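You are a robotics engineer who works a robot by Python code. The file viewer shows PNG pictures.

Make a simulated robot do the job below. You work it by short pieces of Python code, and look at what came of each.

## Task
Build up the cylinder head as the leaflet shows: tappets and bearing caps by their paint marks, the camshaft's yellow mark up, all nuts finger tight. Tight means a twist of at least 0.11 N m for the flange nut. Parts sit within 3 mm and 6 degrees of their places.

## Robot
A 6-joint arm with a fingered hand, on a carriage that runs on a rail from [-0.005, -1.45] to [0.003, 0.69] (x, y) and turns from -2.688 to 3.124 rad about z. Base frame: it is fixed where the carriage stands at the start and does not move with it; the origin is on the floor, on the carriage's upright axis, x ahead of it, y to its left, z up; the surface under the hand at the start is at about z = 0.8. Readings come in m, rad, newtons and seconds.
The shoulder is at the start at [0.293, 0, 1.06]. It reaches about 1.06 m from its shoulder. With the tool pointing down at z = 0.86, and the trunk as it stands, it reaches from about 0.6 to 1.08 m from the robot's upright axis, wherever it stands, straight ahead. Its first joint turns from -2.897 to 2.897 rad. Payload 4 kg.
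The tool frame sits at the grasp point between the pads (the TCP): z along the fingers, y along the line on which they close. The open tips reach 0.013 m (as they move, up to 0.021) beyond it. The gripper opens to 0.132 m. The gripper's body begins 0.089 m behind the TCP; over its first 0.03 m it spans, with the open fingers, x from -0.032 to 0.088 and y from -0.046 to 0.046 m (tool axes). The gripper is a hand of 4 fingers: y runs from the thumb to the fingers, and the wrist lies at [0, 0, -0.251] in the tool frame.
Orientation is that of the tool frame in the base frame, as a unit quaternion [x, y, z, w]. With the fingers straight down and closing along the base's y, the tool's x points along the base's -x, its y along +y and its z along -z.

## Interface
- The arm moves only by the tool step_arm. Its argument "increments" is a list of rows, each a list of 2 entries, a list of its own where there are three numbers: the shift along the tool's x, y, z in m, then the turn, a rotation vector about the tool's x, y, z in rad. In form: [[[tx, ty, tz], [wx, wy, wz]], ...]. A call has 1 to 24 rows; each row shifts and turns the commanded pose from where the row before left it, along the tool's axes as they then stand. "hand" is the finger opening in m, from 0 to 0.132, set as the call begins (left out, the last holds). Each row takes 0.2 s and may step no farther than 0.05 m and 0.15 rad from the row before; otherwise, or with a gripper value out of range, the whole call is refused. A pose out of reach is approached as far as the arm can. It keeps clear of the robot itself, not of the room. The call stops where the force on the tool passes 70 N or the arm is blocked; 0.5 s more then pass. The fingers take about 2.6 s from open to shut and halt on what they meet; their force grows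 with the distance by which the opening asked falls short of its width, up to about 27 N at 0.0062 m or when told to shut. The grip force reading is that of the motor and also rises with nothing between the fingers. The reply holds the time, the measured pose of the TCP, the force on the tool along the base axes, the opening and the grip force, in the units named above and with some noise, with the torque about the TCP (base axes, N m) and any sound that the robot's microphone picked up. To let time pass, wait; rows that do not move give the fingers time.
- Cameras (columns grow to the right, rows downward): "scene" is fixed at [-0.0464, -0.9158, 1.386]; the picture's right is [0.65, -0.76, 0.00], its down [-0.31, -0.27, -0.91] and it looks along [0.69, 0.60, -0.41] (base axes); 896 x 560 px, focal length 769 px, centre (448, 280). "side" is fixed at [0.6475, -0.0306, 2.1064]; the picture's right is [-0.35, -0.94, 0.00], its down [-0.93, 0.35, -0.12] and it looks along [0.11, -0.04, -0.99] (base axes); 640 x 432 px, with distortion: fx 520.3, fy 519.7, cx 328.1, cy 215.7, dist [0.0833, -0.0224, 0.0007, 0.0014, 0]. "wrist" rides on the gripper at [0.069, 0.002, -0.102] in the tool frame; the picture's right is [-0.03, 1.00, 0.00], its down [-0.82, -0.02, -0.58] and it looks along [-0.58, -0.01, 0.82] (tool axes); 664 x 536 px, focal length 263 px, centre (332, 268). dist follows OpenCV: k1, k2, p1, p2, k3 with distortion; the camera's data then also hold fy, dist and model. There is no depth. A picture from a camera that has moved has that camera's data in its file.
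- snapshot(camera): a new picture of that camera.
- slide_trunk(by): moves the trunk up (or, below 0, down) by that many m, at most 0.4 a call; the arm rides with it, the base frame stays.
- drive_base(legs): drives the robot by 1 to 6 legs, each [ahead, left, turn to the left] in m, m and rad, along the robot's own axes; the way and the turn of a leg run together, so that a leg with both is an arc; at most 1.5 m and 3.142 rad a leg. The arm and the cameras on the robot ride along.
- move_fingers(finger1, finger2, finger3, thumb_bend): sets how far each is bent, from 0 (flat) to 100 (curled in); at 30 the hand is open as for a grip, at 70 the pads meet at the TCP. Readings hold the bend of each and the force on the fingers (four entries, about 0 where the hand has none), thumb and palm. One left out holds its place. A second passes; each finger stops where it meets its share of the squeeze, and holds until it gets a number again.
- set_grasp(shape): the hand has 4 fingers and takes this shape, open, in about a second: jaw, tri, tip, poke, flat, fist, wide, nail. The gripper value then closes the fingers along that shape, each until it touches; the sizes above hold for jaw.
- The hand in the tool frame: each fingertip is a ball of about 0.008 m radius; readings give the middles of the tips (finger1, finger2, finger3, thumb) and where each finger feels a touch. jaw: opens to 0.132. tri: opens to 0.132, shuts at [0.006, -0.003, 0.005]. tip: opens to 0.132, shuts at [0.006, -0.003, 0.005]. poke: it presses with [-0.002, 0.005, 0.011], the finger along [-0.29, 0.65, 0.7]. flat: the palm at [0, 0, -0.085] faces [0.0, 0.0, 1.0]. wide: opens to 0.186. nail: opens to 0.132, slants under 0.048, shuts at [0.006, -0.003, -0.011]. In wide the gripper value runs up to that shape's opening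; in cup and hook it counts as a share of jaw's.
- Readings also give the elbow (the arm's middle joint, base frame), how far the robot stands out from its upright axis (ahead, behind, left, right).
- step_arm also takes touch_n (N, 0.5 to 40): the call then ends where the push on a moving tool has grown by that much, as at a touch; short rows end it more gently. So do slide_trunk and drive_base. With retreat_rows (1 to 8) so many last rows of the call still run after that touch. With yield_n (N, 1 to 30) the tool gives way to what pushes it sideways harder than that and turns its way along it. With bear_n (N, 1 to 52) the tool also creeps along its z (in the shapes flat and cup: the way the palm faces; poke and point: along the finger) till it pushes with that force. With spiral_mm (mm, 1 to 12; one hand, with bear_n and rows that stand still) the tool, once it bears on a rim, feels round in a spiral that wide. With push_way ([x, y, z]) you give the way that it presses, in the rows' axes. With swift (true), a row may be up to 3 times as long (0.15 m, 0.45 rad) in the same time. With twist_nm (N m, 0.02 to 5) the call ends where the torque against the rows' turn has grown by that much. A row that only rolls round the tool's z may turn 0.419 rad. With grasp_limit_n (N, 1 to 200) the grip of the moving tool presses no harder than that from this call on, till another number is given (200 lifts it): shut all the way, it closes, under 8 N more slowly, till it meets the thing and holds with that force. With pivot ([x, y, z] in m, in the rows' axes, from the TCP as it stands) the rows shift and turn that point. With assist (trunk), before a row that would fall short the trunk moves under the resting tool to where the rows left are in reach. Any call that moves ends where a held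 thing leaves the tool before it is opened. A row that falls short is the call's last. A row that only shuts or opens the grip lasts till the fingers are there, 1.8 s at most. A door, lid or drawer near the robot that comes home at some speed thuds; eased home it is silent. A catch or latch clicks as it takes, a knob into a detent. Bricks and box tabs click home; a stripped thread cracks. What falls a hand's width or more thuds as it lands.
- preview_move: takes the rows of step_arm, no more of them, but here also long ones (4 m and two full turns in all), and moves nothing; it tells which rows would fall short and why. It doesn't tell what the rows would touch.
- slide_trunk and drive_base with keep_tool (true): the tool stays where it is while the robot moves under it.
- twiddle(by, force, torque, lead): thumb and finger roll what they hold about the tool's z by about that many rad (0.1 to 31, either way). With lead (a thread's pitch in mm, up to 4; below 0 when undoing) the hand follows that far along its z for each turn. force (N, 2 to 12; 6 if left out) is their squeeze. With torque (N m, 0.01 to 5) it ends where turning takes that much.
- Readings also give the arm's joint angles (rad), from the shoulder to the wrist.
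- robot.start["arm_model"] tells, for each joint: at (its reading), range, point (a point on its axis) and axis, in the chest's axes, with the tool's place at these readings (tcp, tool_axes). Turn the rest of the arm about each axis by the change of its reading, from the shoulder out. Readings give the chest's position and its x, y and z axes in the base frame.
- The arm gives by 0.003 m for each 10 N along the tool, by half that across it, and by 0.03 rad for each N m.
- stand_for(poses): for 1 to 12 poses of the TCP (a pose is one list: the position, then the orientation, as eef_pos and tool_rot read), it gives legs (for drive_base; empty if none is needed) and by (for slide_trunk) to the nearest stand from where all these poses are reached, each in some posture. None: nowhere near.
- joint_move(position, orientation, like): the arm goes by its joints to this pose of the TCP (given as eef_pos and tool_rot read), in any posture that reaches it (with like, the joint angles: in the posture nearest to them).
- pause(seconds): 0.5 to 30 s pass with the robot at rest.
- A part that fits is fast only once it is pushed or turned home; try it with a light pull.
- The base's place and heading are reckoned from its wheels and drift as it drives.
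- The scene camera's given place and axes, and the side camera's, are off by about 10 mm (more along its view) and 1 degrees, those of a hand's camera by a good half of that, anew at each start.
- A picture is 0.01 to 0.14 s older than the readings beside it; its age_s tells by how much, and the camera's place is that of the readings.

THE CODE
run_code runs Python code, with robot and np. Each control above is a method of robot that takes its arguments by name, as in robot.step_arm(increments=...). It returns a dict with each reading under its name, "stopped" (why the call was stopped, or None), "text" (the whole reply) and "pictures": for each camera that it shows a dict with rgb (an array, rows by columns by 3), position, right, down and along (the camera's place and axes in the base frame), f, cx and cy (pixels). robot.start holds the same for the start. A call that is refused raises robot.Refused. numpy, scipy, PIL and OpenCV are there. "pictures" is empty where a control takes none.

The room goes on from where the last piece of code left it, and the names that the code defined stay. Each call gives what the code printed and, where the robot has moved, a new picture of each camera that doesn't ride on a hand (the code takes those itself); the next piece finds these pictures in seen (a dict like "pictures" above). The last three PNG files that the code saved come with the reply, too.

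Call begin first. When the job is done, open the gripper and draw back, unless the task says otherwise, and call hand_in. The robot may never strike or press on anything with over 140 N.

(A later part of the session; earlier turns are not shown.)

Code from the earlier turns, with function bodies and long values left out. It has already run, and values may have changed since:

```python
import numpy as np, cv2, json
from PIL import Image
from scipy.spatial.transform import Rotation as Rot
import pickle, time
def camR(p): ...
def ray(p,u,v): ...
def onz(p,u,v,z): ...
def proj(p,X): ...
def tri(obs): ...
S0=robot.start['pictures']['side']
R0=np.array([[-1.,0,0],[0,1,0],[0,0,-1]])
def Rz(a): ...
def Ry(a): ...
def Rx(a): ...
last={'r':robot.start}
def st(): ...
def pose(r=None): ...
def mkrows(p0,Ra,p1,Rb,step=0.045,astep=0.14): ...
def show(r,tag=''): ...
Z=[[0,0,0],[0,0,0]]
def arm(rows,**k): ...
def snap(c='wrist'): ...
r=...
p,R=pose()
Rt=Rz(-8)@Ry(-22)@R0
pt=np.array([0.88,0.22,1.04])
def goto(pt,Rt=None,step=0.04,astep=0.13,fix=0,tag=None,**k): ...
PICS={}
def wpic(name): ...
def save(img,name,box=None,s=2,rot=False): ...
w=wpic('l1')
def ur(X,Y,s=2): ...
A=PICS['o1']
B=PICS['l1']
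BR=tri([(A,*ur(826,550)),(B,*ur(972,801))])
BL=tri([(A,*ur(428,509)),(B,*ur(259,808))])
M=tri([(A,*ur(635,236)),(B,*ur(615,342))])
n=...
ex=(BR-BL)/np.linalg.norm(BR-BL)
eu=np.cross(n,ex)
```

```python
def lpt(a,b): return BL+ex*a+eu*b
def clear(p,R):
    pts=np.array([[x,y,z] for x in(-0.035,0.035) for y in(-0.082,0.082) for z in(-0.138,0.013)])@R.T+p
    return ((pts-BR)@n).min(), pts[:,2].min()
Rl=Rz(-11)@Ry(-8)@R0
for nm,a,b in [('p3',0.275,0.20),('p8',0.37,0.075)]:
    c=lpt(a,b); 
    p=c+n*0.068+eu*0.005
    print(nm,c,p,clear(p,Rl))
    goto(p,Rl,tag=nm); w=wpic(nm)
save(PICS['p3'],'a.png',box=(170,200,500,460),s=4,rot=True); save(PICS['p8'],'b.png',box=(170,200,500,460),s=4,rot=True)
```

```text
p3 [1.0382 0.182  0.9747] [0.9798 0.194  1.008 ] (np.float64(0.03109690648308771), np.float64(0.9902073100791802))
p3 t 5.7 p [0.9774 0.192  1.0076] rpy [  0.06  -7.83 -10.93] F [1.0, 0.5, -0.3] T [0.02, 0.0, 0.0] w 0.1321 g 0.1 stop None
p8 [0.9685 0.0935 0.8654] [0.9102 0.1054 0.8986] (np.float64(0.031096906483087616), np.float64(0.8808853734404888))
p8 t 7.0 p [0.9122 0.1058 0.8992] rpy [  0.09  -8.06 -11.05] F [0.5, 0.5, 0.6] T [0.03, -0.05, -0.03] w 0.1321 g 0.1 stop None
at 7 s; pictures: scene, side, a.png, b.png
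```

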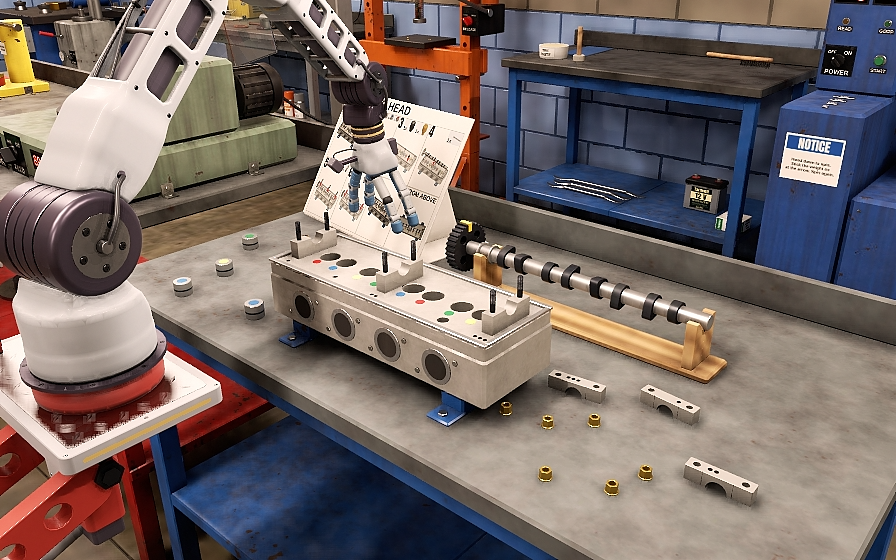

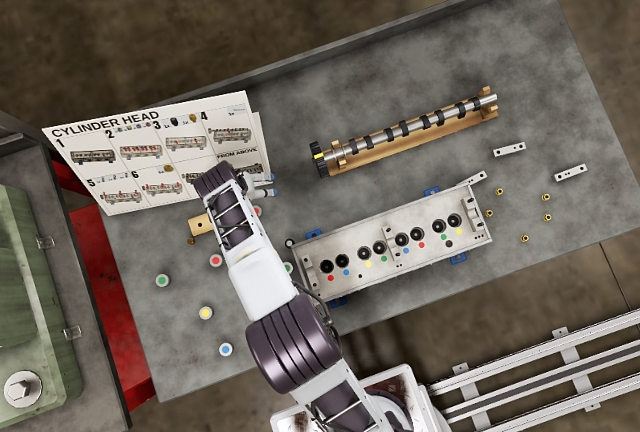

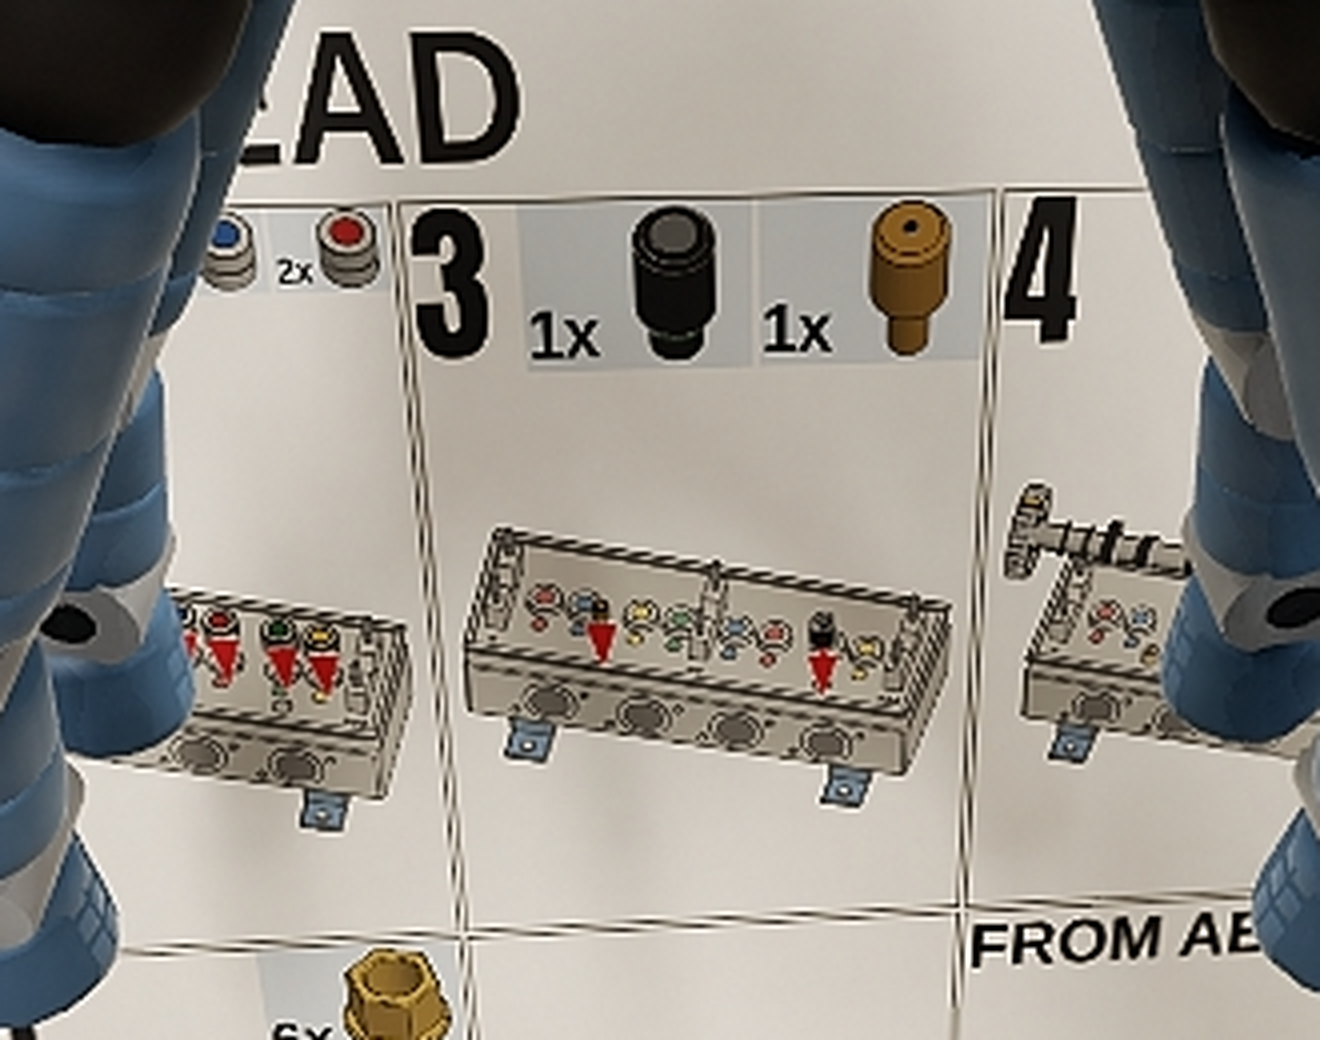

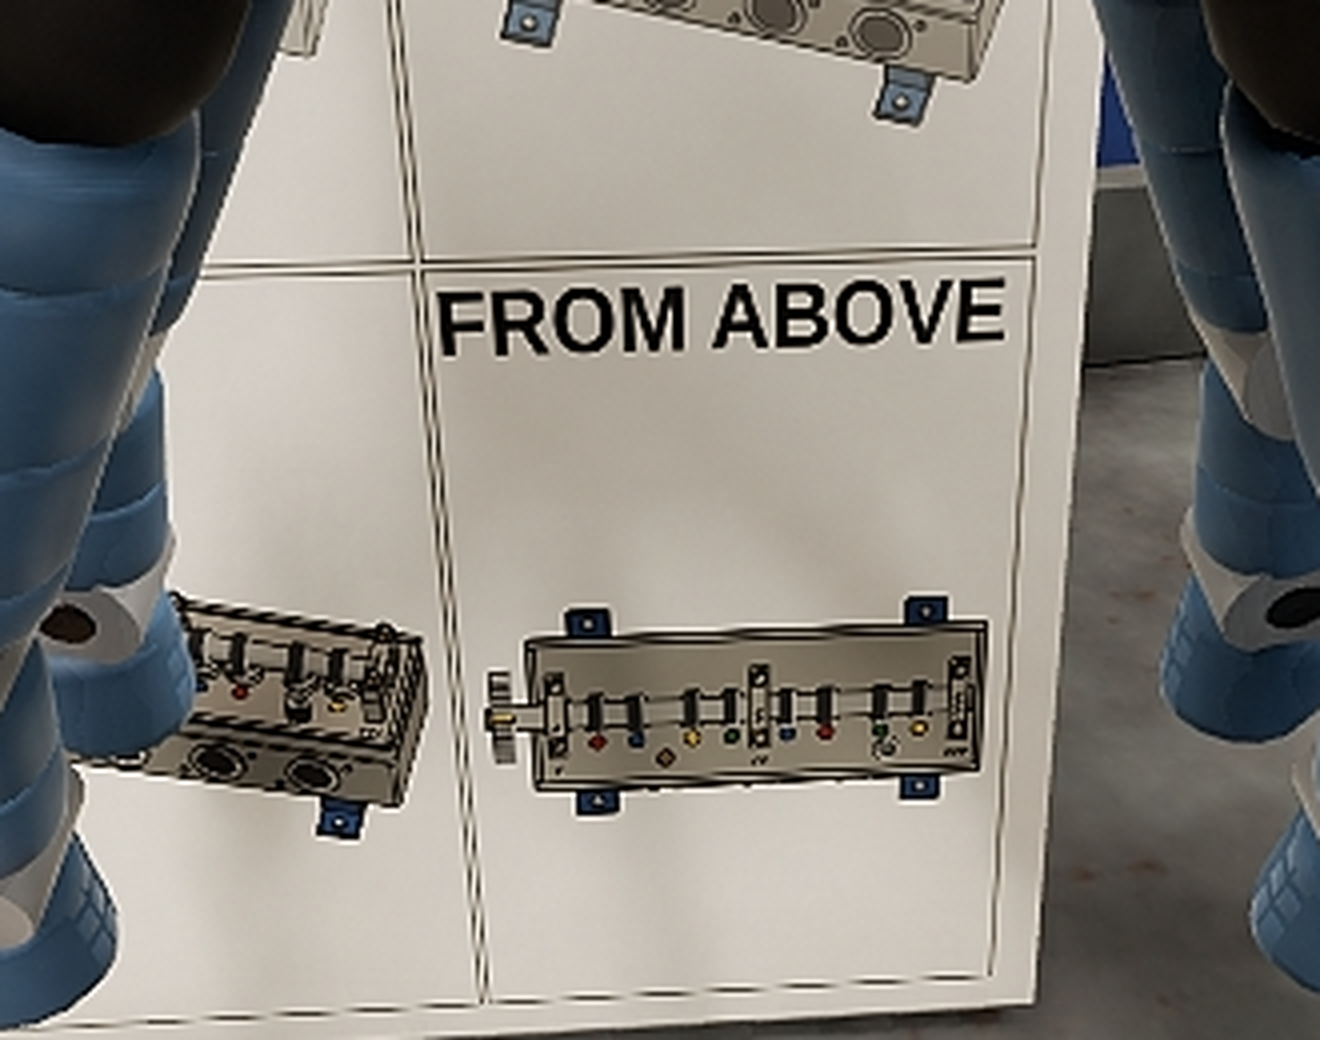

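```python
save(PICS['p8'],'a.png',box=(245,250,385,320),s=10,rot=True)
c=lpt(0.10,0.085); p=c+n*0.068+eu*0.005
goto(p,Rl,tag='p5'); w=wpic('p5'); save(w,'b.png',box=(200,220,470,420),s=5,rot=True)
```

```text
p5 t 8.8 p [0.9635 0.3716 0.8978] rpy [ -0.15  -7.96 -11.03] F [-0.3, 0.2, -0.3] T [-0.01, 0.01, 0.01] w 0.1321 g 0.1 stop None
at 9 s; pictures: scene, side, a.png, b.png
```

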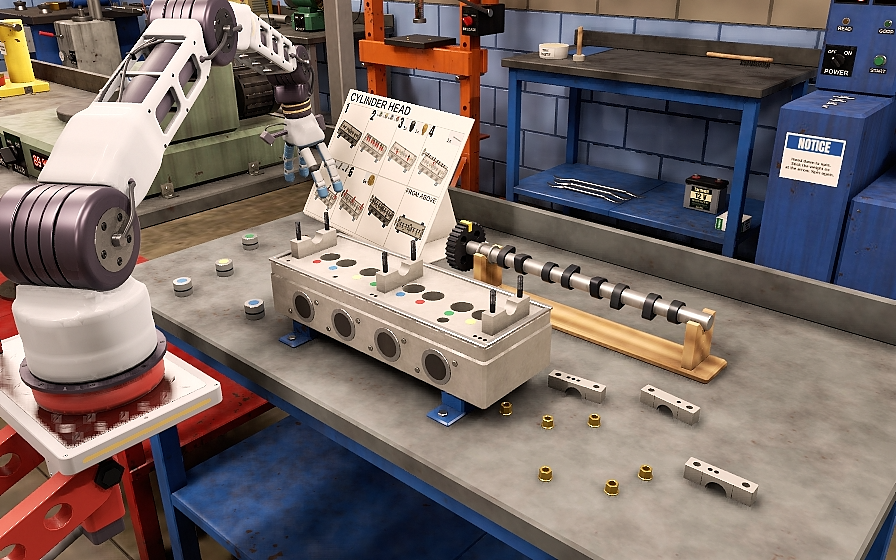

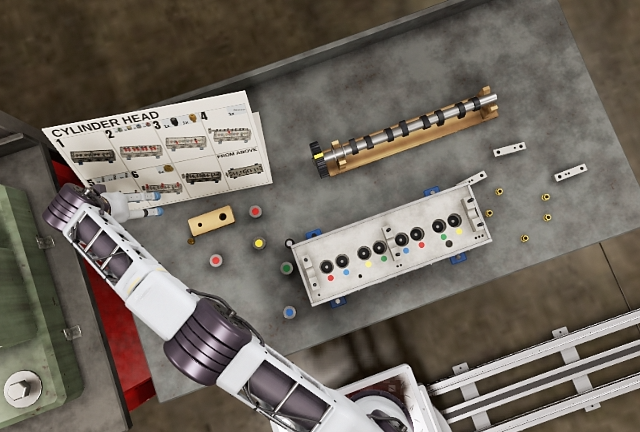

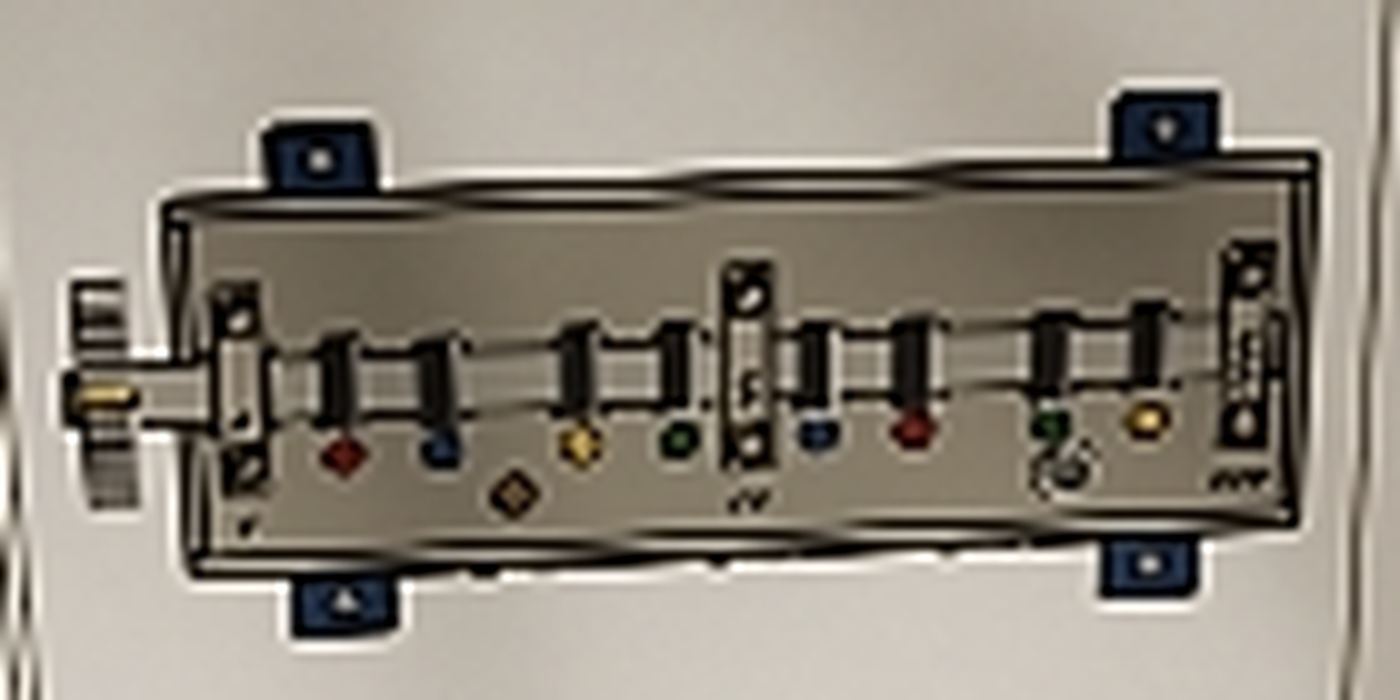

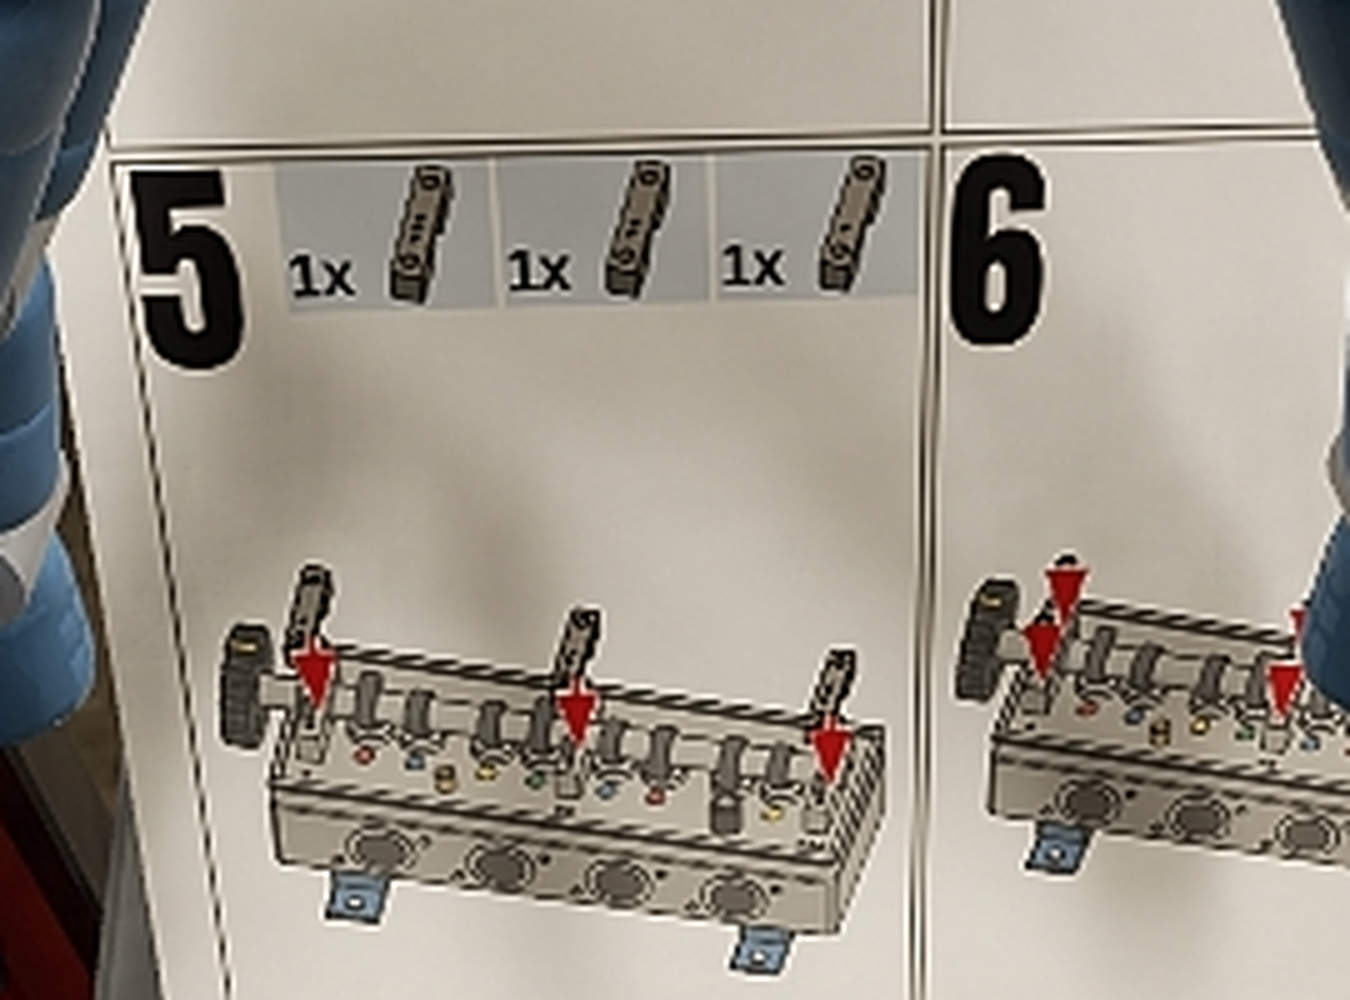

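```python
goto([0.85,0.30,1.0],R0)
views=[([0.76,0.24,0.93],0),([0.72,0.2,0.93],60),([0.70,0.22,0.93],-60),([0.68,0.2,0.95],-120),([0.66,0.2,0.92],-170),([0.66,0.18,1.03],-90),([0.72,0.1,1.03],0),
([0.70,-0.06,1.03],0),([0.67,-0.08,1.03],-80),([0.64,-0.10,1.03],-170),([0.67,-0.25,1.03],-90),([0.70,-0.2,1.03],0),([0.68,-0.2,1.03],60),([0.70,-0.33,1.03],0)]
for i,(p,yaw) in enumerate(views):
    r=goto(p,Rz(yaw)@R0); r=arm([Z]); show(r,i); wpic(f's{i}')
    if r['stopped']: break
def sheet(names,fn,cols=3,s=0.75,rot=True):
    ims=[Image.fromarray(PICS[k]['rgb'] if isinstance(k,str) else k) for k in names]
    ims=[im.resize((int(im.width*s),int(im.height*s)),Image.LANCZOS) for im in ims]
    if rot: ims=[im.rotate(180) for im in ims]
    W,H=ims[0].size; sh=Image.new('RGB',(W*cols,H*((len(ims)+cols-1)//cols)))
    for i,im in enumerate(ims): sh.paste(im,(W*(i%cols),H*(i//cols)))
    sh.save(fn)
sheet(['s0','s2','s4','s7','s9','s13'],'a.png')
```

```text
0 t 11.7 p [0.7578 0.2398 0.9345] rpy [0.11 0.23 0.11] F [0.4, -0.3, 0.1] T [-0.02, 0.01, 0.03] w 0.1321 g 0.0 stop None
1 t 14.2 p [0.7194 0.1992 0.9282] rpy [ 0.16  0.04 60.  ] F [-0.1, -0.3, 0.2] T [0.03, 0.03, 0.01] w 0.1321 g 0.1 stop None
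2 t 18.3 p [0.702  0.2207 0.9307] rpy [ -0.24  -0.27 -60.  ] F [0.2, 0.1, -0.6] T [0.02, 0.0, 0.0] w 0.1321 g 0.0 stop None
3 t 20.7 p [0.6798 0.1995 0.9476] rpy [  -0.2     0.11 -120.  ] F [-0.1, 0.5, 0.2] T [-0.01, 0.02, 0.01] w 0.1321 g 0.0 stop None
4 t 22.9 p [0.6594 0.2005 0.9212] rpy [  -0.12   -0.1  -170.24] F [0.3, -0.1, 0.4] T [0.02, 0.01, -0.01] w 0.1321 g 0.0 stop None
5 t 25.8 p [0.66   0.1799 1.0298] rpy [  0.4    0.08 -90.08] F [0.5, -0.3, 0.5] T [-0.01, -0.03, 0.01] w 0.1321 g 0.1 stop None
6 t 29.2 p [0.7197 0.1009 1.0316] rpy [-0.23  0.23  0.23] F [0.1, -0.2, 0.3] T [0.0, 0.01, -0.01] w 0.1321 g 0.0 stop None
7 t 31.1 p [ 0.7001 -0.0607  1.0282] rpy [ 0.11 -0.34  0.23] F [0.4, 0.2, 0.1] T [0.01, -0.01, 0.01] w 0.1321 g 0.0 stop None
8 t 33.9 p [ 0.6702 -0.08    1.0301] rpy [ -0.07   0.09 -80.43] F [0.3, 1.0, 0.2] T [-0.01, -0.06, -0.01] w 0.1321 g 0.1 stop None
9 t 37.1 p [ 0.6393 -0.1001  1.0302] rpy [  -0.24   -0.09 -169.67] F [-0.4, -0.2, -0.5] T [0.02, -0.03, -0.03] w 0.1321 g 0.0 stop None
10 t 40.2 p [ 0.6698 -0.251   1.0315] rpy [  0.08  -0.24 -90.08] F [0.1, 0.8, 0.0] T [0.0, -0.01, -0.01] w 0.1321 g 0.0 stop None
11 t 43.6 p [ 0.7002 -0.1994  1.0295] rpy [-0.23 -0.   -0.23] F [-0.3, 0.1, 0.2] T [0.03, 0.0, -0.02] w 0.1321 g 0.1 stop None
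12 t 45.9 p [ 0.6812 -0.1977  1.0305] rpy [ 0.12  0.71 56.31] F [0.2, -0.3, 0.9] T [0.01, 0.01, -0.04] w 0.1321 g 0.1 stop None
13 t 48.2 p [ 0.6991 -0.3302  1.0302] rpy [ 0.23 -0.23 -0.34] F [-0.5, -0.2, 0.8] T [-0.01, 0.01, 0.01] w 0.1321 g 0.1 stop None
at 48 s; pictures: scene, side, a.png
```

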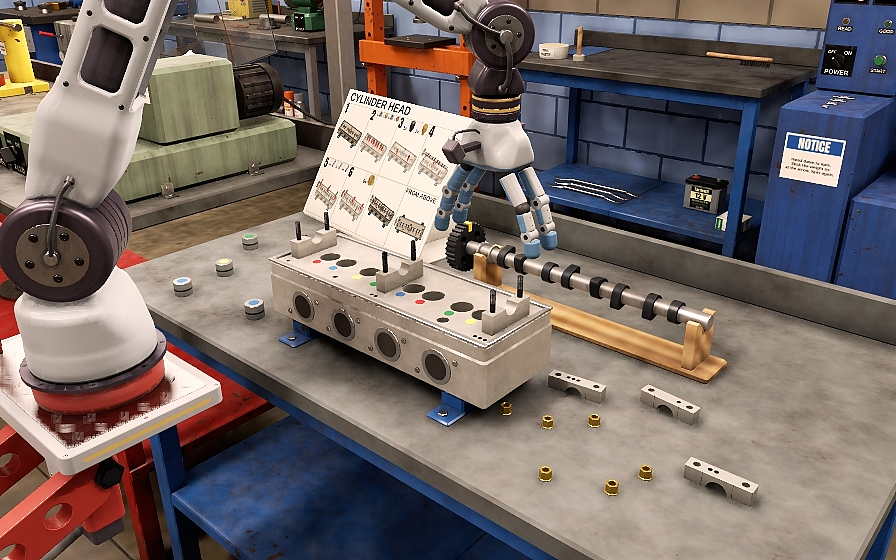

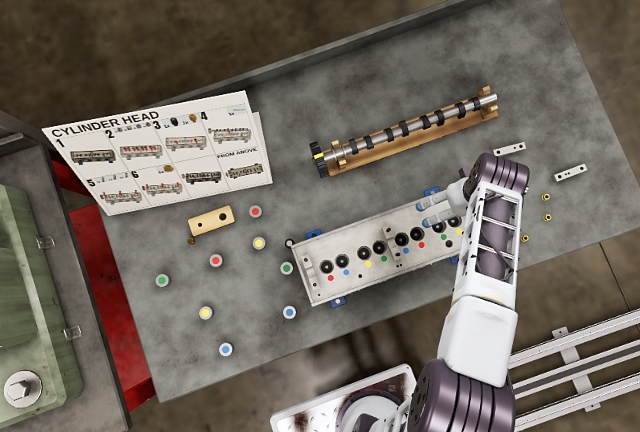

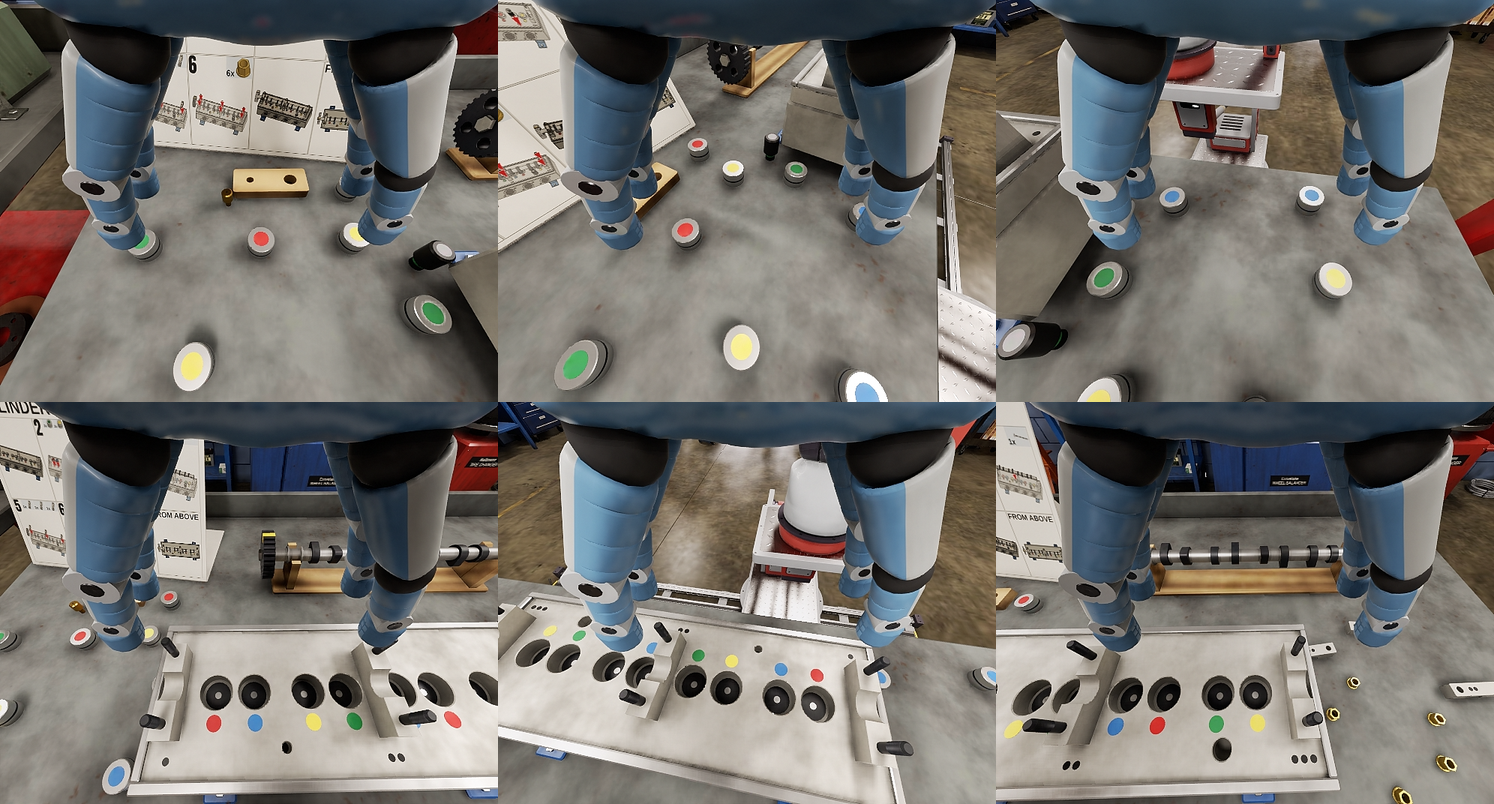

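```python
from scipy.optimize import least_squares
def blobs(p):
    rgb=p['rgb']; hsv=cv2.cvtColor(rgb,cv2.COLOR_RGB2HSV).astype(int); H,S,V=hsv[...,0],hsv[...,1],hsv[...,2]
    ms={'r':((H<8)|(H>172))&(S>90)&(V>130),'y':(H>22)&(H<36)&(S>60)&(V>170),'g':(H>55)&(H<80)&(S>70)&(V>90),'b':(H>98)&(H<112)&(S>75)&(V>170)}
    out=[]
    for c,m in ms.items():
        cs,_=cv2.findContours(m.astype(np.uint8),cv2.RETR_EXTERNAL,cv2.CHAIN_APPROX_NONE)
        for k in cs:
            a=cv2.contourArea(k)
            if a<25 or len(k)<10: continue
            if k[:,0,0].min()<=1 or k[:,0,1].min()<=1 or k[:,0,0].max()>=rgb.shape[1]-2 or k[:,0,1].max()>=rgb.shape[0]-2: continue
            (x,y),(A,B),an=cv2.fitEllipse(k); ea=np.pi*A*B/4
            kk=k[:,0,:]-[x,y]; t=np.radians(an); q=kk@np.array([[np.cos(t),-np.sin(t)],[np.sin(t),np.cos(t)]])
            res=(np.sqrt((q[:,0]/(A/2))**2+(q[:,1]/(B/2))**2)-1)*min(A,B)/2
            if np.abs(res).max()>1.0: continue
            M=cv2.moments(k); out.append((c,M['m10']/M['m00']+0.5,M['m01']/M['m00']+0.5,a,k[:,0,:]+0.5))
    return out
P0={'g1':[0.79,0.362,0.82],'r1':[0.788,0.222,0.82],'r2':[0.867,0.093,0.82],'y1':[0.79,0.109,0.82],'y2':[0.676,0.285,0.82],'b1':[0.578,0.267,0.82],'b2':[0.607,0.095,0.82],'g2':[0.709,0.066,0.82]}
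for i,(c,(u,v)) in enumerate(zip('rbygbrgy',[(330.5,278),(346.3,272.3),(368.5,264.3),(384,258.7),(406,250.7),(421.5,245),(443.7,237),(459,231.3)])):
    P0[f'{c}D{i}']=onz(S0,u,v,0.926)+[0.004,0.008,0]
obs=[]
for nm in ['o1','l1']+[f's{i}' for i in range(14)]:
    p=PICS[nm]
    for c,u,v,a,k in blobs(p):
        best=None
        for key,X in P0.items():
            if key[0]!=c: continue
            Y=onz(p,u,v,X[2]); d=np.linalg.norm(Y-X)
            if d<0.02 and ray(p,u,v)[1][2]<0 and (best is None or d<best[0]): best=(d,key)
        if best: obs.append((nm,best[1],u,v,a))
print(len(obs))
keys=list(P0)
def corr(p,c):
    q=dict(p); R=camR(p); q['position']=np.array(p['position'])+R@c[:3]; R2=R@Rot.from_rotvec(c[3:6]).as_matrix()
    q['right'],q['down'],q['along']=R2.T; q['f']=p['f']*(1+c[6]); 
    if len(c)>7: q['dist']=[c[7],0,0,0,0]
    return q
def resid(x,nc):
    c=x[:nc]; X=x[nc:].reshape(-1,3); cs={nm:corr(PICS[nm],c) for nm in set(o[0] for o in obs)}
    return np.concatenate([proj(cs[nm],X[keys.index(k)])[0]-[u,v] for nm,k,u,v,a in obs])
for nc in (7,8):
    x0=np.concatenate([np.zeros(nc),np.array([P0[k] for k in keys]).ravel()])
    s=least_squares(resid,x0,args=(nc,),loss='soft_l1',f_scale=0.5,x_scale='jac')
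    rr=resid(s.x,nc).reshape(-1,2); print(nc,s.x[:nc],'rms',np.sqrt((rr**2).sum(1).mean()),'med',np.median(np.linalg.norm(rr,axis=1)))
    if nc==7:
        CAL=s.x[:7].copy(); PT=dict(zip(keys,s.x[7:].reshape(-1,3)))
        for k in keys: print(k,PT[k],sum(o[1]==k for o in obs))
        for nm in sorted(set(o[0] for o in obs)): print(nm,rr[[o[0]==nm for o in obs]].mean(0),rr[[o[0]==nm for o in obs]].std(0),sum(o[0]==nm for o in obs))
```

```text
92
7 [ 0.0024 -0.0024 -0.0039 -0.0045 -0.0031 -0.0091 -0.0004] rms 1.2844643292845486 med 0.8652108645319263
g1 [0.7811 0.3647 0.8271] 4
r1 [0.782  0.2266 0.8257] 8
r2 [0.8642 0.0947 0.8258] 9
y1 [0.7855 0.1126 0.8268] 5
y2 [0.6698 0.2902 0.8247] 8
b1 [0.5699 0.2717 0.8251] 5
b2 [0.5998 0.098  0.8255] 5
g2 [0.7038 0.0674 0.8249] 7
rD0 [ 0.6437 -0.0255  0.9187] 5
bD1 [ 0.6435 -0.0642  0.9199] 6
yD2 [ 0.6433 -0.1176  0.9203] 7
gD3 [ 0.6427 -0.1568  0.9182] 4
bD4 [ 0.6431 -0.2106  0.9233] 3
rD5 [ 0.6428 -0.2479  0.9215] 6
gD6 [ 0.6429 -0.3013  0.9218] 5
yD7 [ 0.6428 -0.3391  0.9217] 5
l1 [1.0123 0.0221] [0. 0.] 1
o1 [-0.3135  0.3979] [0.2852 0.1993] 10
s0 [0.2188 0.5896] [0.2175 0.4265] 3
s1 [-1.3122 -0.0815] [0.5216 0.2232] 6
s10 [ 0.0917 -0.7062] [0.0919 0.345 ] 5
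s11 [ 0.5067 -0.3987] [0.5702 0.1804] 7
s12 [-0.0412  0.2402] [0.5254 0.5599] 5
s13 [-0.3624 -0.1093] [0.3694 0.3614] 6
s2 [-0.252  -0.7633] [0.3943 0.4119] 6
s3 [0.3632 0.8998] [0.3796 0.4139] 6
s4 [-0.2895  1.1673] [0.1654 0.2584] 3
s5 [-0.3026 -0.9983] [0.3895 0.7123] 5
s6 [ 0.6988 -0.145 ] [0.5251 0.2739] 8
s7 [-0.0647  0.6903] [0.3178 0.405 ] 7
s8 [-0.2978 -0.3797] [0.3204 0.3977] 7
s9 [3.1166 0.161 ] [0.9015 0.5817] 7
8 [ 0.0024 -0.0024 -0.0037 -0.005  -0.003  -0.0091 -0.0003 -0.0016] rms 1.2802936642193066 med 0.8544425312711155
at 48 s; pictures: none, as the robot has not moved
```

```python
for nm in ['o1']+[f's{i}' for i in range(14)]:
    p=PICS[nm]; pc=p['tR'].T@(np.array(p['position'])-p['tp']); al=p['tR'].T@np.array(p['along']); ri=p['tR'].T@np.array(p['right'])
    o=[q for q in obs if q[0]==nm]; pcx=corr(p,CAL)
    d=np.array([onz(pcx,u,v,PT[k][2])-PT[k] for _,k,u,v,a in o])
    print(nm,pc,al,ri,p['age_s'],'off mm',d.mean(0)[:2]*1000)
```

```text
o1 [ 0.0705  0.0024 -0.1016] [-0.5748 -0.0133  0.8182] [-0.0228  0.9997  0.0002] 0.044 off mm [-0.5359  0.4909]
s0 [ 0.0685  0.0016 -0.1004] [-0.5786 -0.0167  0.8154] [-0.0291  0.9996 -0.0002] 0.02 off mm [-0.3951 -0.0297]
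s1 [ 0.0692  0.002  -0.101 ] [-0.5782 -0.0148  0.8157] [-0.0259  0.9996 -0.0001] 0.027 off mm [-0.945  0.69 ]
s2 [ 0.068   0.0013 -0.1029] [-0.5736 -0.0136  0.8191] [-0.0258  0.9997 -0.0016] 0.039 off mm [ 0.7497 -0.8354]
s3 [ 0.0698  0.0021 -0.1018] [-0.577  -0.0126  0.8167] [-0.0244  0.9997 -0.0018] 0.045 off mm [0.0392 0.8083]
s4 [ 0.0705  0.0025 -0.1015] [-0.5755 -0.0141  0.8178] [-0.0251  0.9997 -0.0005] 0.019 off mm [ 1.0067 -0.1173]
s5 [ 0.0685  0.0023 -0.1008] [-0.5781 -0.0136  0.8159] [-0.0236  0.9997 -0.0002] 0.027 off mm [ 0.2817 -0.8252]
s6 [ 0.0693  0.0007 -0.1013] [-0.5785 -0.0152  0.8155] [-0.0252  0.9997  0.0008] 0.037 off mm [ 0.177 -0.741]
s7 [ 0.069   0.0025 -0.1023] [-0.5763 -0.016   0.8171] [-0.0267  0.9996  0.0008] 0.042 off mm [-0.5429 -0.0324]
s8 [ 0.0687  0.0027 -0.1031] [-0.5784 -0.0131  0.8156] [-0.0237  0.9998 -0.0006] 0.017 off mm [ 0.3898 -0.5603]
s9 [ 0.071   0.0005 -0.1009] [-0.5786 -0.0139  0.8155] [-0.0253  0.9997 -0.0009] 0.026 off mm [-0.2981  2.9442]
s10 [ 0.0686  0.0028 -0.101 ] [-0.5794 -0.0137  0.8149] [-0.0249  0.9996 -0.0008] 0.035 off mm [-0.1106 -0.6759]
s11 [ 0.0678  0.0017 -0.1009] [-0.577  -0.0144  0.8166] [-0.0234  0.9997  0.0012] 0.045 off mm [ 0.2314 -0.3348]
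s12 [ 0.0688  0.0003 -0.1019] [-0.5769 -0.0148  0.8166] [-0.0273  0.9996 -0.0013] 0.018 off mm [-0.1196 -0.1496]
s13 [ 0.0679  0.0013 -0.1017] [-0.5771 -0.0141  0.8166] [-0.0254  0.9996 -0.0008] 0.025 off mm [0.1918 0.3806]
at 48 s; pictures: none, as the robot has not moved
```

```python
def rep(r):
    w=snap(); p,R=pose(r); pc=R.T@(np.array(w['position'])-p)
    b=[(c,round(u,2),round(v,2)) for c,u,v,a,k in blobs(w) if c=='g' and a>60]
    pcx=corr(w,CAL); d=[onz(pcx,u,v,PT['gD6'][2])-PT['gD6'] for c,u,v in b]; d=[x for x in d if np.linalg.norm(x)<0.01]
    print(r['time'],p,r['tool_rot'],w['position'],pc,b,np.array(d)*1000,r['joint angles'])
rep(arm([Z]))
r=goto([0.68,-0.26,1.03],R0); rep(r)
for i in range(4): rep(arm([Z]))
for i in range(3):
    r=robot.pause(seconds=1); last['r']=r; rep(r)
```

```text
48.5 [ 0.6992 -0.3301  1.0303] [0.002, 1.0, 0.002, 0.002] [ 0.6308 -0.3288  1.1316] [ 0.068   0.0014 -0.1016] [('g', 370.19, 106.44)] [[-0.1869  0.1826  0.    ]] [0.686, 0.351, 0.0, 1.773, 0.007, 1.018, -2.257]
49.4 [ 0.6826 -0.2606  1.0295] [-0.003, 1.0, -0.004, -0.001] [ 0.6146 -0.2585  1.1308] [ 0.0682  0.0017 -0.1012] [('g', 275.87, 136.79)] [[-0.1407  0.9182  0.    ]] [0.586, 0.232, 0.0, 1.946, -0.009, 0.962, -2.157]
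49.6 [ 0.6826 -0.2608  1.0294] [-0.003, 1.0, -0.003, -0.001] [ 0.6149 -0.2587  1.1325] [ 0.0679  0.0019 -0.103 ] [('g', 275.58, 136.71)] [[0.6144 0.3795 0.    ]] [0.588, 0.234, 0.0, 1.944, -0.007, 0.963, -2.161]
49.9 [ 0.6826 -0.2609  1.0294] [-0.003, 1.0, -0.002, -0.002] [ 0.6149 -0.2589  1.1325] [ 0.0681  0.002  -0.1028] [('g', 275.71, 136.77)] [[0.587  0.4228 0.    ]] [0.588, 0.234, 0.0, 1.944, -0.005, 0.963, -2.161]
50.2 [ 0.6826 -0.261   1.0294] [-0.003, 1.0, -0.002, -0.002] [ 0.6149 -0.259   1.1325] [ 0.0681  0.002  -0.1028] [('g', 275.69, 136.77)] [[0.5855 0.3384 0.    ]] [0.588, 0.234, 0.0, 1.944, -0.005, 0.963, -2.161]
50.5 [ 0.6826 -0.261   1.0294] [-0.003, 1.0, -0.002, -0.002] [ 0.6149 -0.259   1.1325] [ 0.0681  0.002  -0.1028] [('g', 275.65, 136.73)] [[0.5641 0.3199 0.    ]] [0.588, 0.234, 0.0, 1.944, -0.005, 0.963, -2.161]
51.5 [ 0.6826 -0.261   1.0294] [-0.003, 1.0, -0.002, -0.002] [ 0.6149 -0.2589  1.1325] [ 0.0681  0.0021 -0.1028] [('g', 275.66, 136.76)] [[0.5832 0.4067 0.    ]] [0.588, 0.234, 0.0, 1.944, -0.005, 0.963, -2.161]
52.5 [ 0.6826 -0.261   1.0294] [-0.003, 1.0, -0.002, -0.002] [ 0.6149 -0.259   1.1325] [ 0.0681  0.002  -0.1028] [('g', 275.65, 136.73)] [[0.5641 0.3199 0.    ]] [0.588, 0.234, 0.0, 1.944, -0.005, 0.963, -2.161]
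53.5 [ 0.6826 -0.261   1.0294] [-0.003, 1.0, -0.002, -0.002] [ 0.6149 -0.2589  1.1325] [ 0.0681  0.0021 -0.1028] [('g', 275.71, 136.74)] [[0.5699 0.4651 0.    ]] [0.588, 0.234, 0.0, 1.944, -0.005, 0.963, -2.161]
at 54 s; pictures: scene, side
```

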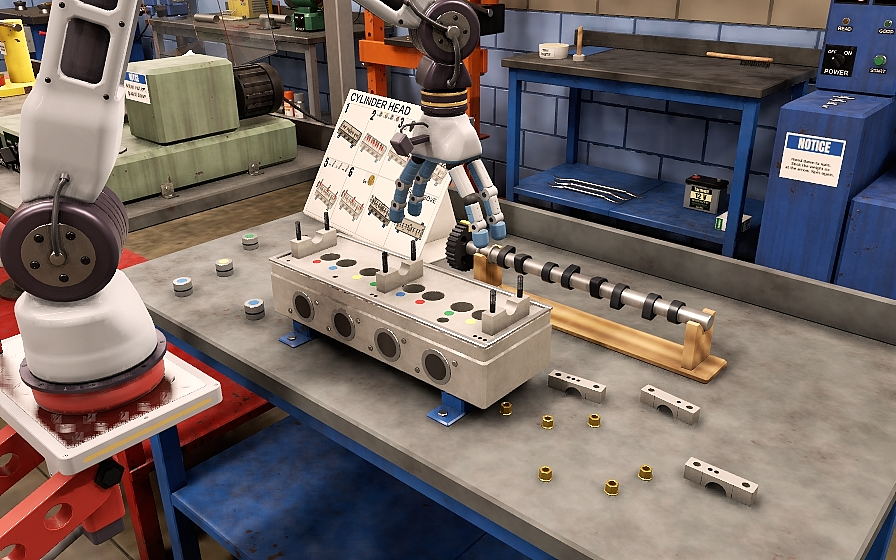

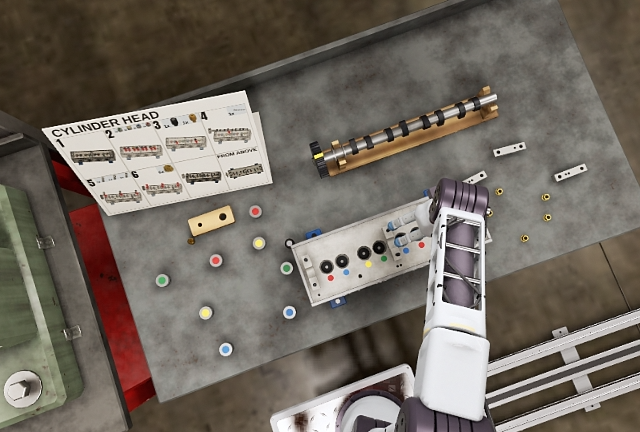

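```python
goto([0.66,-0.33,1.06],R0)
ims=[];ims2=[]
for shp,wd in [('tri',0.03),('tip',0.03),('nail',0.03)]:
    r=robot.set_grasp(shape=shp); r=arm([Z],hand=wd); r=arm([Z,Z]); print(shp,r['width'],r['bend'],r['fingertips'])
    w=wpic(shp); ims.append(w['rgb']); sc=snap('scene'); 
    u,v=proj(sc,pose()[0])[0].astype(int); ims2.append(np.array(Image.fromarray(sc['rgb']).crop((u-83,v-104,u+83,v+30)).resize((664,536),Image.LANCZOS).rotate(180)))
sheet(ims+ims2,'a.png',s=0.8)
```

```text
tri 0.029 [61.0, 61.0, 61.0, 61.0] [[0.0173, 0.0229, 0.0054], [-0.0182, 0.0224, 0.0049], [-0.0179, -0.0227, 0.0057], [0.0179, -0.0233, 0.0057]]
tip 0.03 [61.0, 61.0, 61.0, 61.0] [[0.018, 0.0227, 0.0046], [-0.0185, 0.0237, 0.0052], [-0.0182, -0.0228, 0.0052], [0.0176, -0.023, 0.0058]]
nail 0.0297 [66.0, 66.0, 66.0, 51.0] [[0.0187, 0.0219, -0.0112], [-0.0181, 0.0235, -0.011], [-0.0181, -0.0232, -0.0112], [0.0185, -0.0227, -0.0109]]
at 66 s; pictures: scene, side, a.png
```

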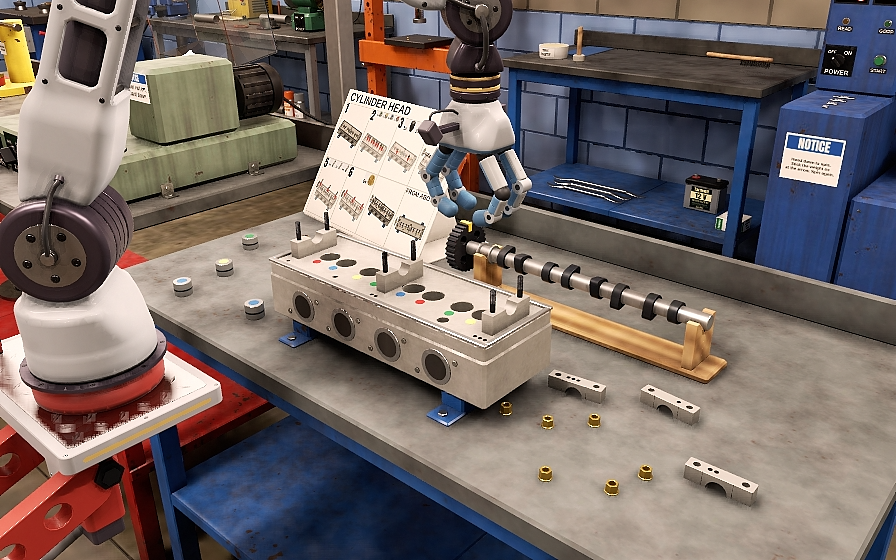

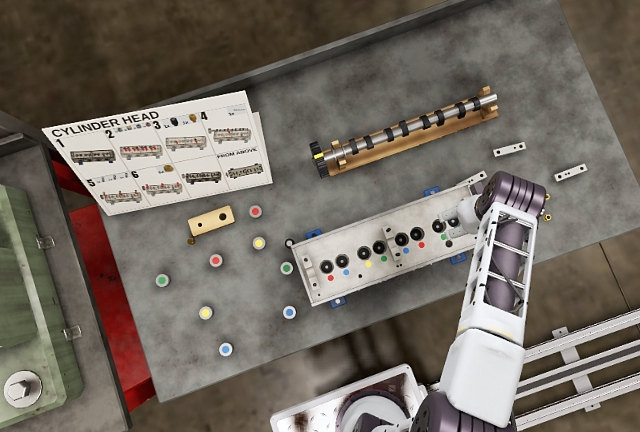

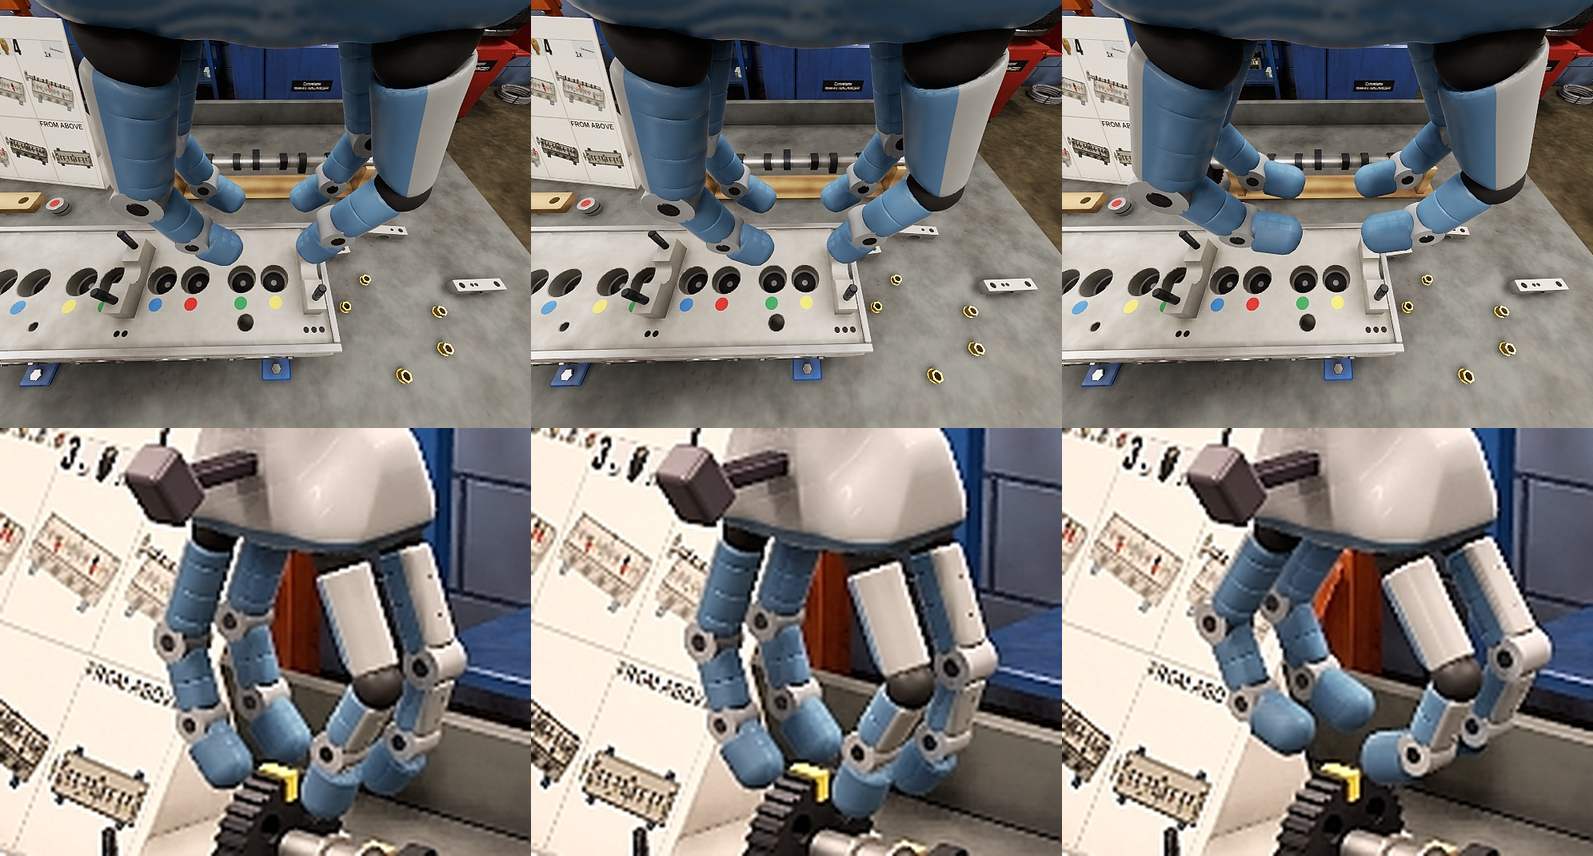

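```python
ims=[];ims2=[]
for shp,wd in [('nail',0.0),('tip',0.012),('tip',0.0)]:
    if last['r']['shape']!=shp: r=robot.set_grasp(shape=shp)
    r=arm([Z],hand=wd); r=arm([Z,Z]); print(shp,r['width'],r['bend'],r['fingertips'],r['finger forces'],r['grasp_force'])
    w=wpic(shp+str(wd)); ims.append(np.array(Image.fromarray(w['rgb']).crop((166,134,498,402)).resize((664,536),Image.LANCZOS))); sc=snap('scene'); 
    u,v=proj(sc,pose()[0])[0].astype(int); ims2.append(np.array(Image.fromarray(sc['rgb']).crop((u-83,v-104,u+83,v+30)).resize((664,536),Image.LANCZOS).rotate(180)))
sheet(ims+ims2,'a.png',s=0.8)
print(r['text'])
```

```text
nail 0.0 [77.0, 76.0, 76.0, 87.0] [[0.0179, 0.0038, -0.0123], [-0.0176, 0.0069, -0.01], [-0.018, -0.0065, -0.0102], [0.0179, -0.0055, -0.0112]] [0.0, 0.0, 0.1, 0.1, 0.0, 0.0] 26.8
tip 0.0124 [67.0, 67.0, 67.0, 66.0] [[0.0183, 0.013, 0.0056], [-0.018, 0.0146, 0.0055], [-0.0174, -0.013, 0.0055], [0.0175, -0.0145, 0.0055]] [0.0, 0.0, 0.1, 0.0, 0.1, 0.0] 0.1
tip 0.0 [71.0, 71.0, 71.0, 71.0] [[0.0176, 0.0048, 0.0041], [-0.0188, 0.0055, 0.0047], [-0.0177, -0.0038, 0.0048], [0.0191, -0.0036, 0.0041]] [0.0, 0.0, 0.1, 0.1, 0.0, 0.0] 27.0
time: 74.8
eef_pos: [0.6604, -0.3294, 1.0594]
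tool_rot: [0.001, 1.0, 0.001, 0.001]
wrist_force: [0.5, -0.6, -0.2]
mean force: [0.02, 0.41, 0.02]
torque: [-0.02, 0.02, -0.01]
width: 0.0
grasp_force: 27.0
shape: tip
bend: [71.0, 71.0, 71.0, 71.0]
finger forces: [0.0, 0.0, 0.1, 0.1, 0.0, 0.0]
fingertips: [[0.0176, 0.0048, 0.0041], [-0.0188, 0.0055, 0.0047], [-0.0177, -0.0038, 0.0048], [0.0191, -0.0036, 0.0041]]
joint angles: [0.733, 0.257, 0.0, 1.826, 0.003, 1.058, -2.304]
elbow: [0.4003, -0.0973, 1.462]
joints allow a turn about the tool's z of: [5.236, -0.698]
trunk travel left (down, up): [-0.375, 0.253]
robot x, y, heading: [-0.0019, 0.0001, -0.002]
stands out: [0.72, 0.3, 0.92, 1.681]
chest position: [0.2928, -0.0012, 1.0601]
chest axes: [[1.0, 0.0, 0.0], [0.0, 1.0, 0.0], [0.0, 0.0, 1.0]]
at 75 s; pictures: scene, side, a.png
```

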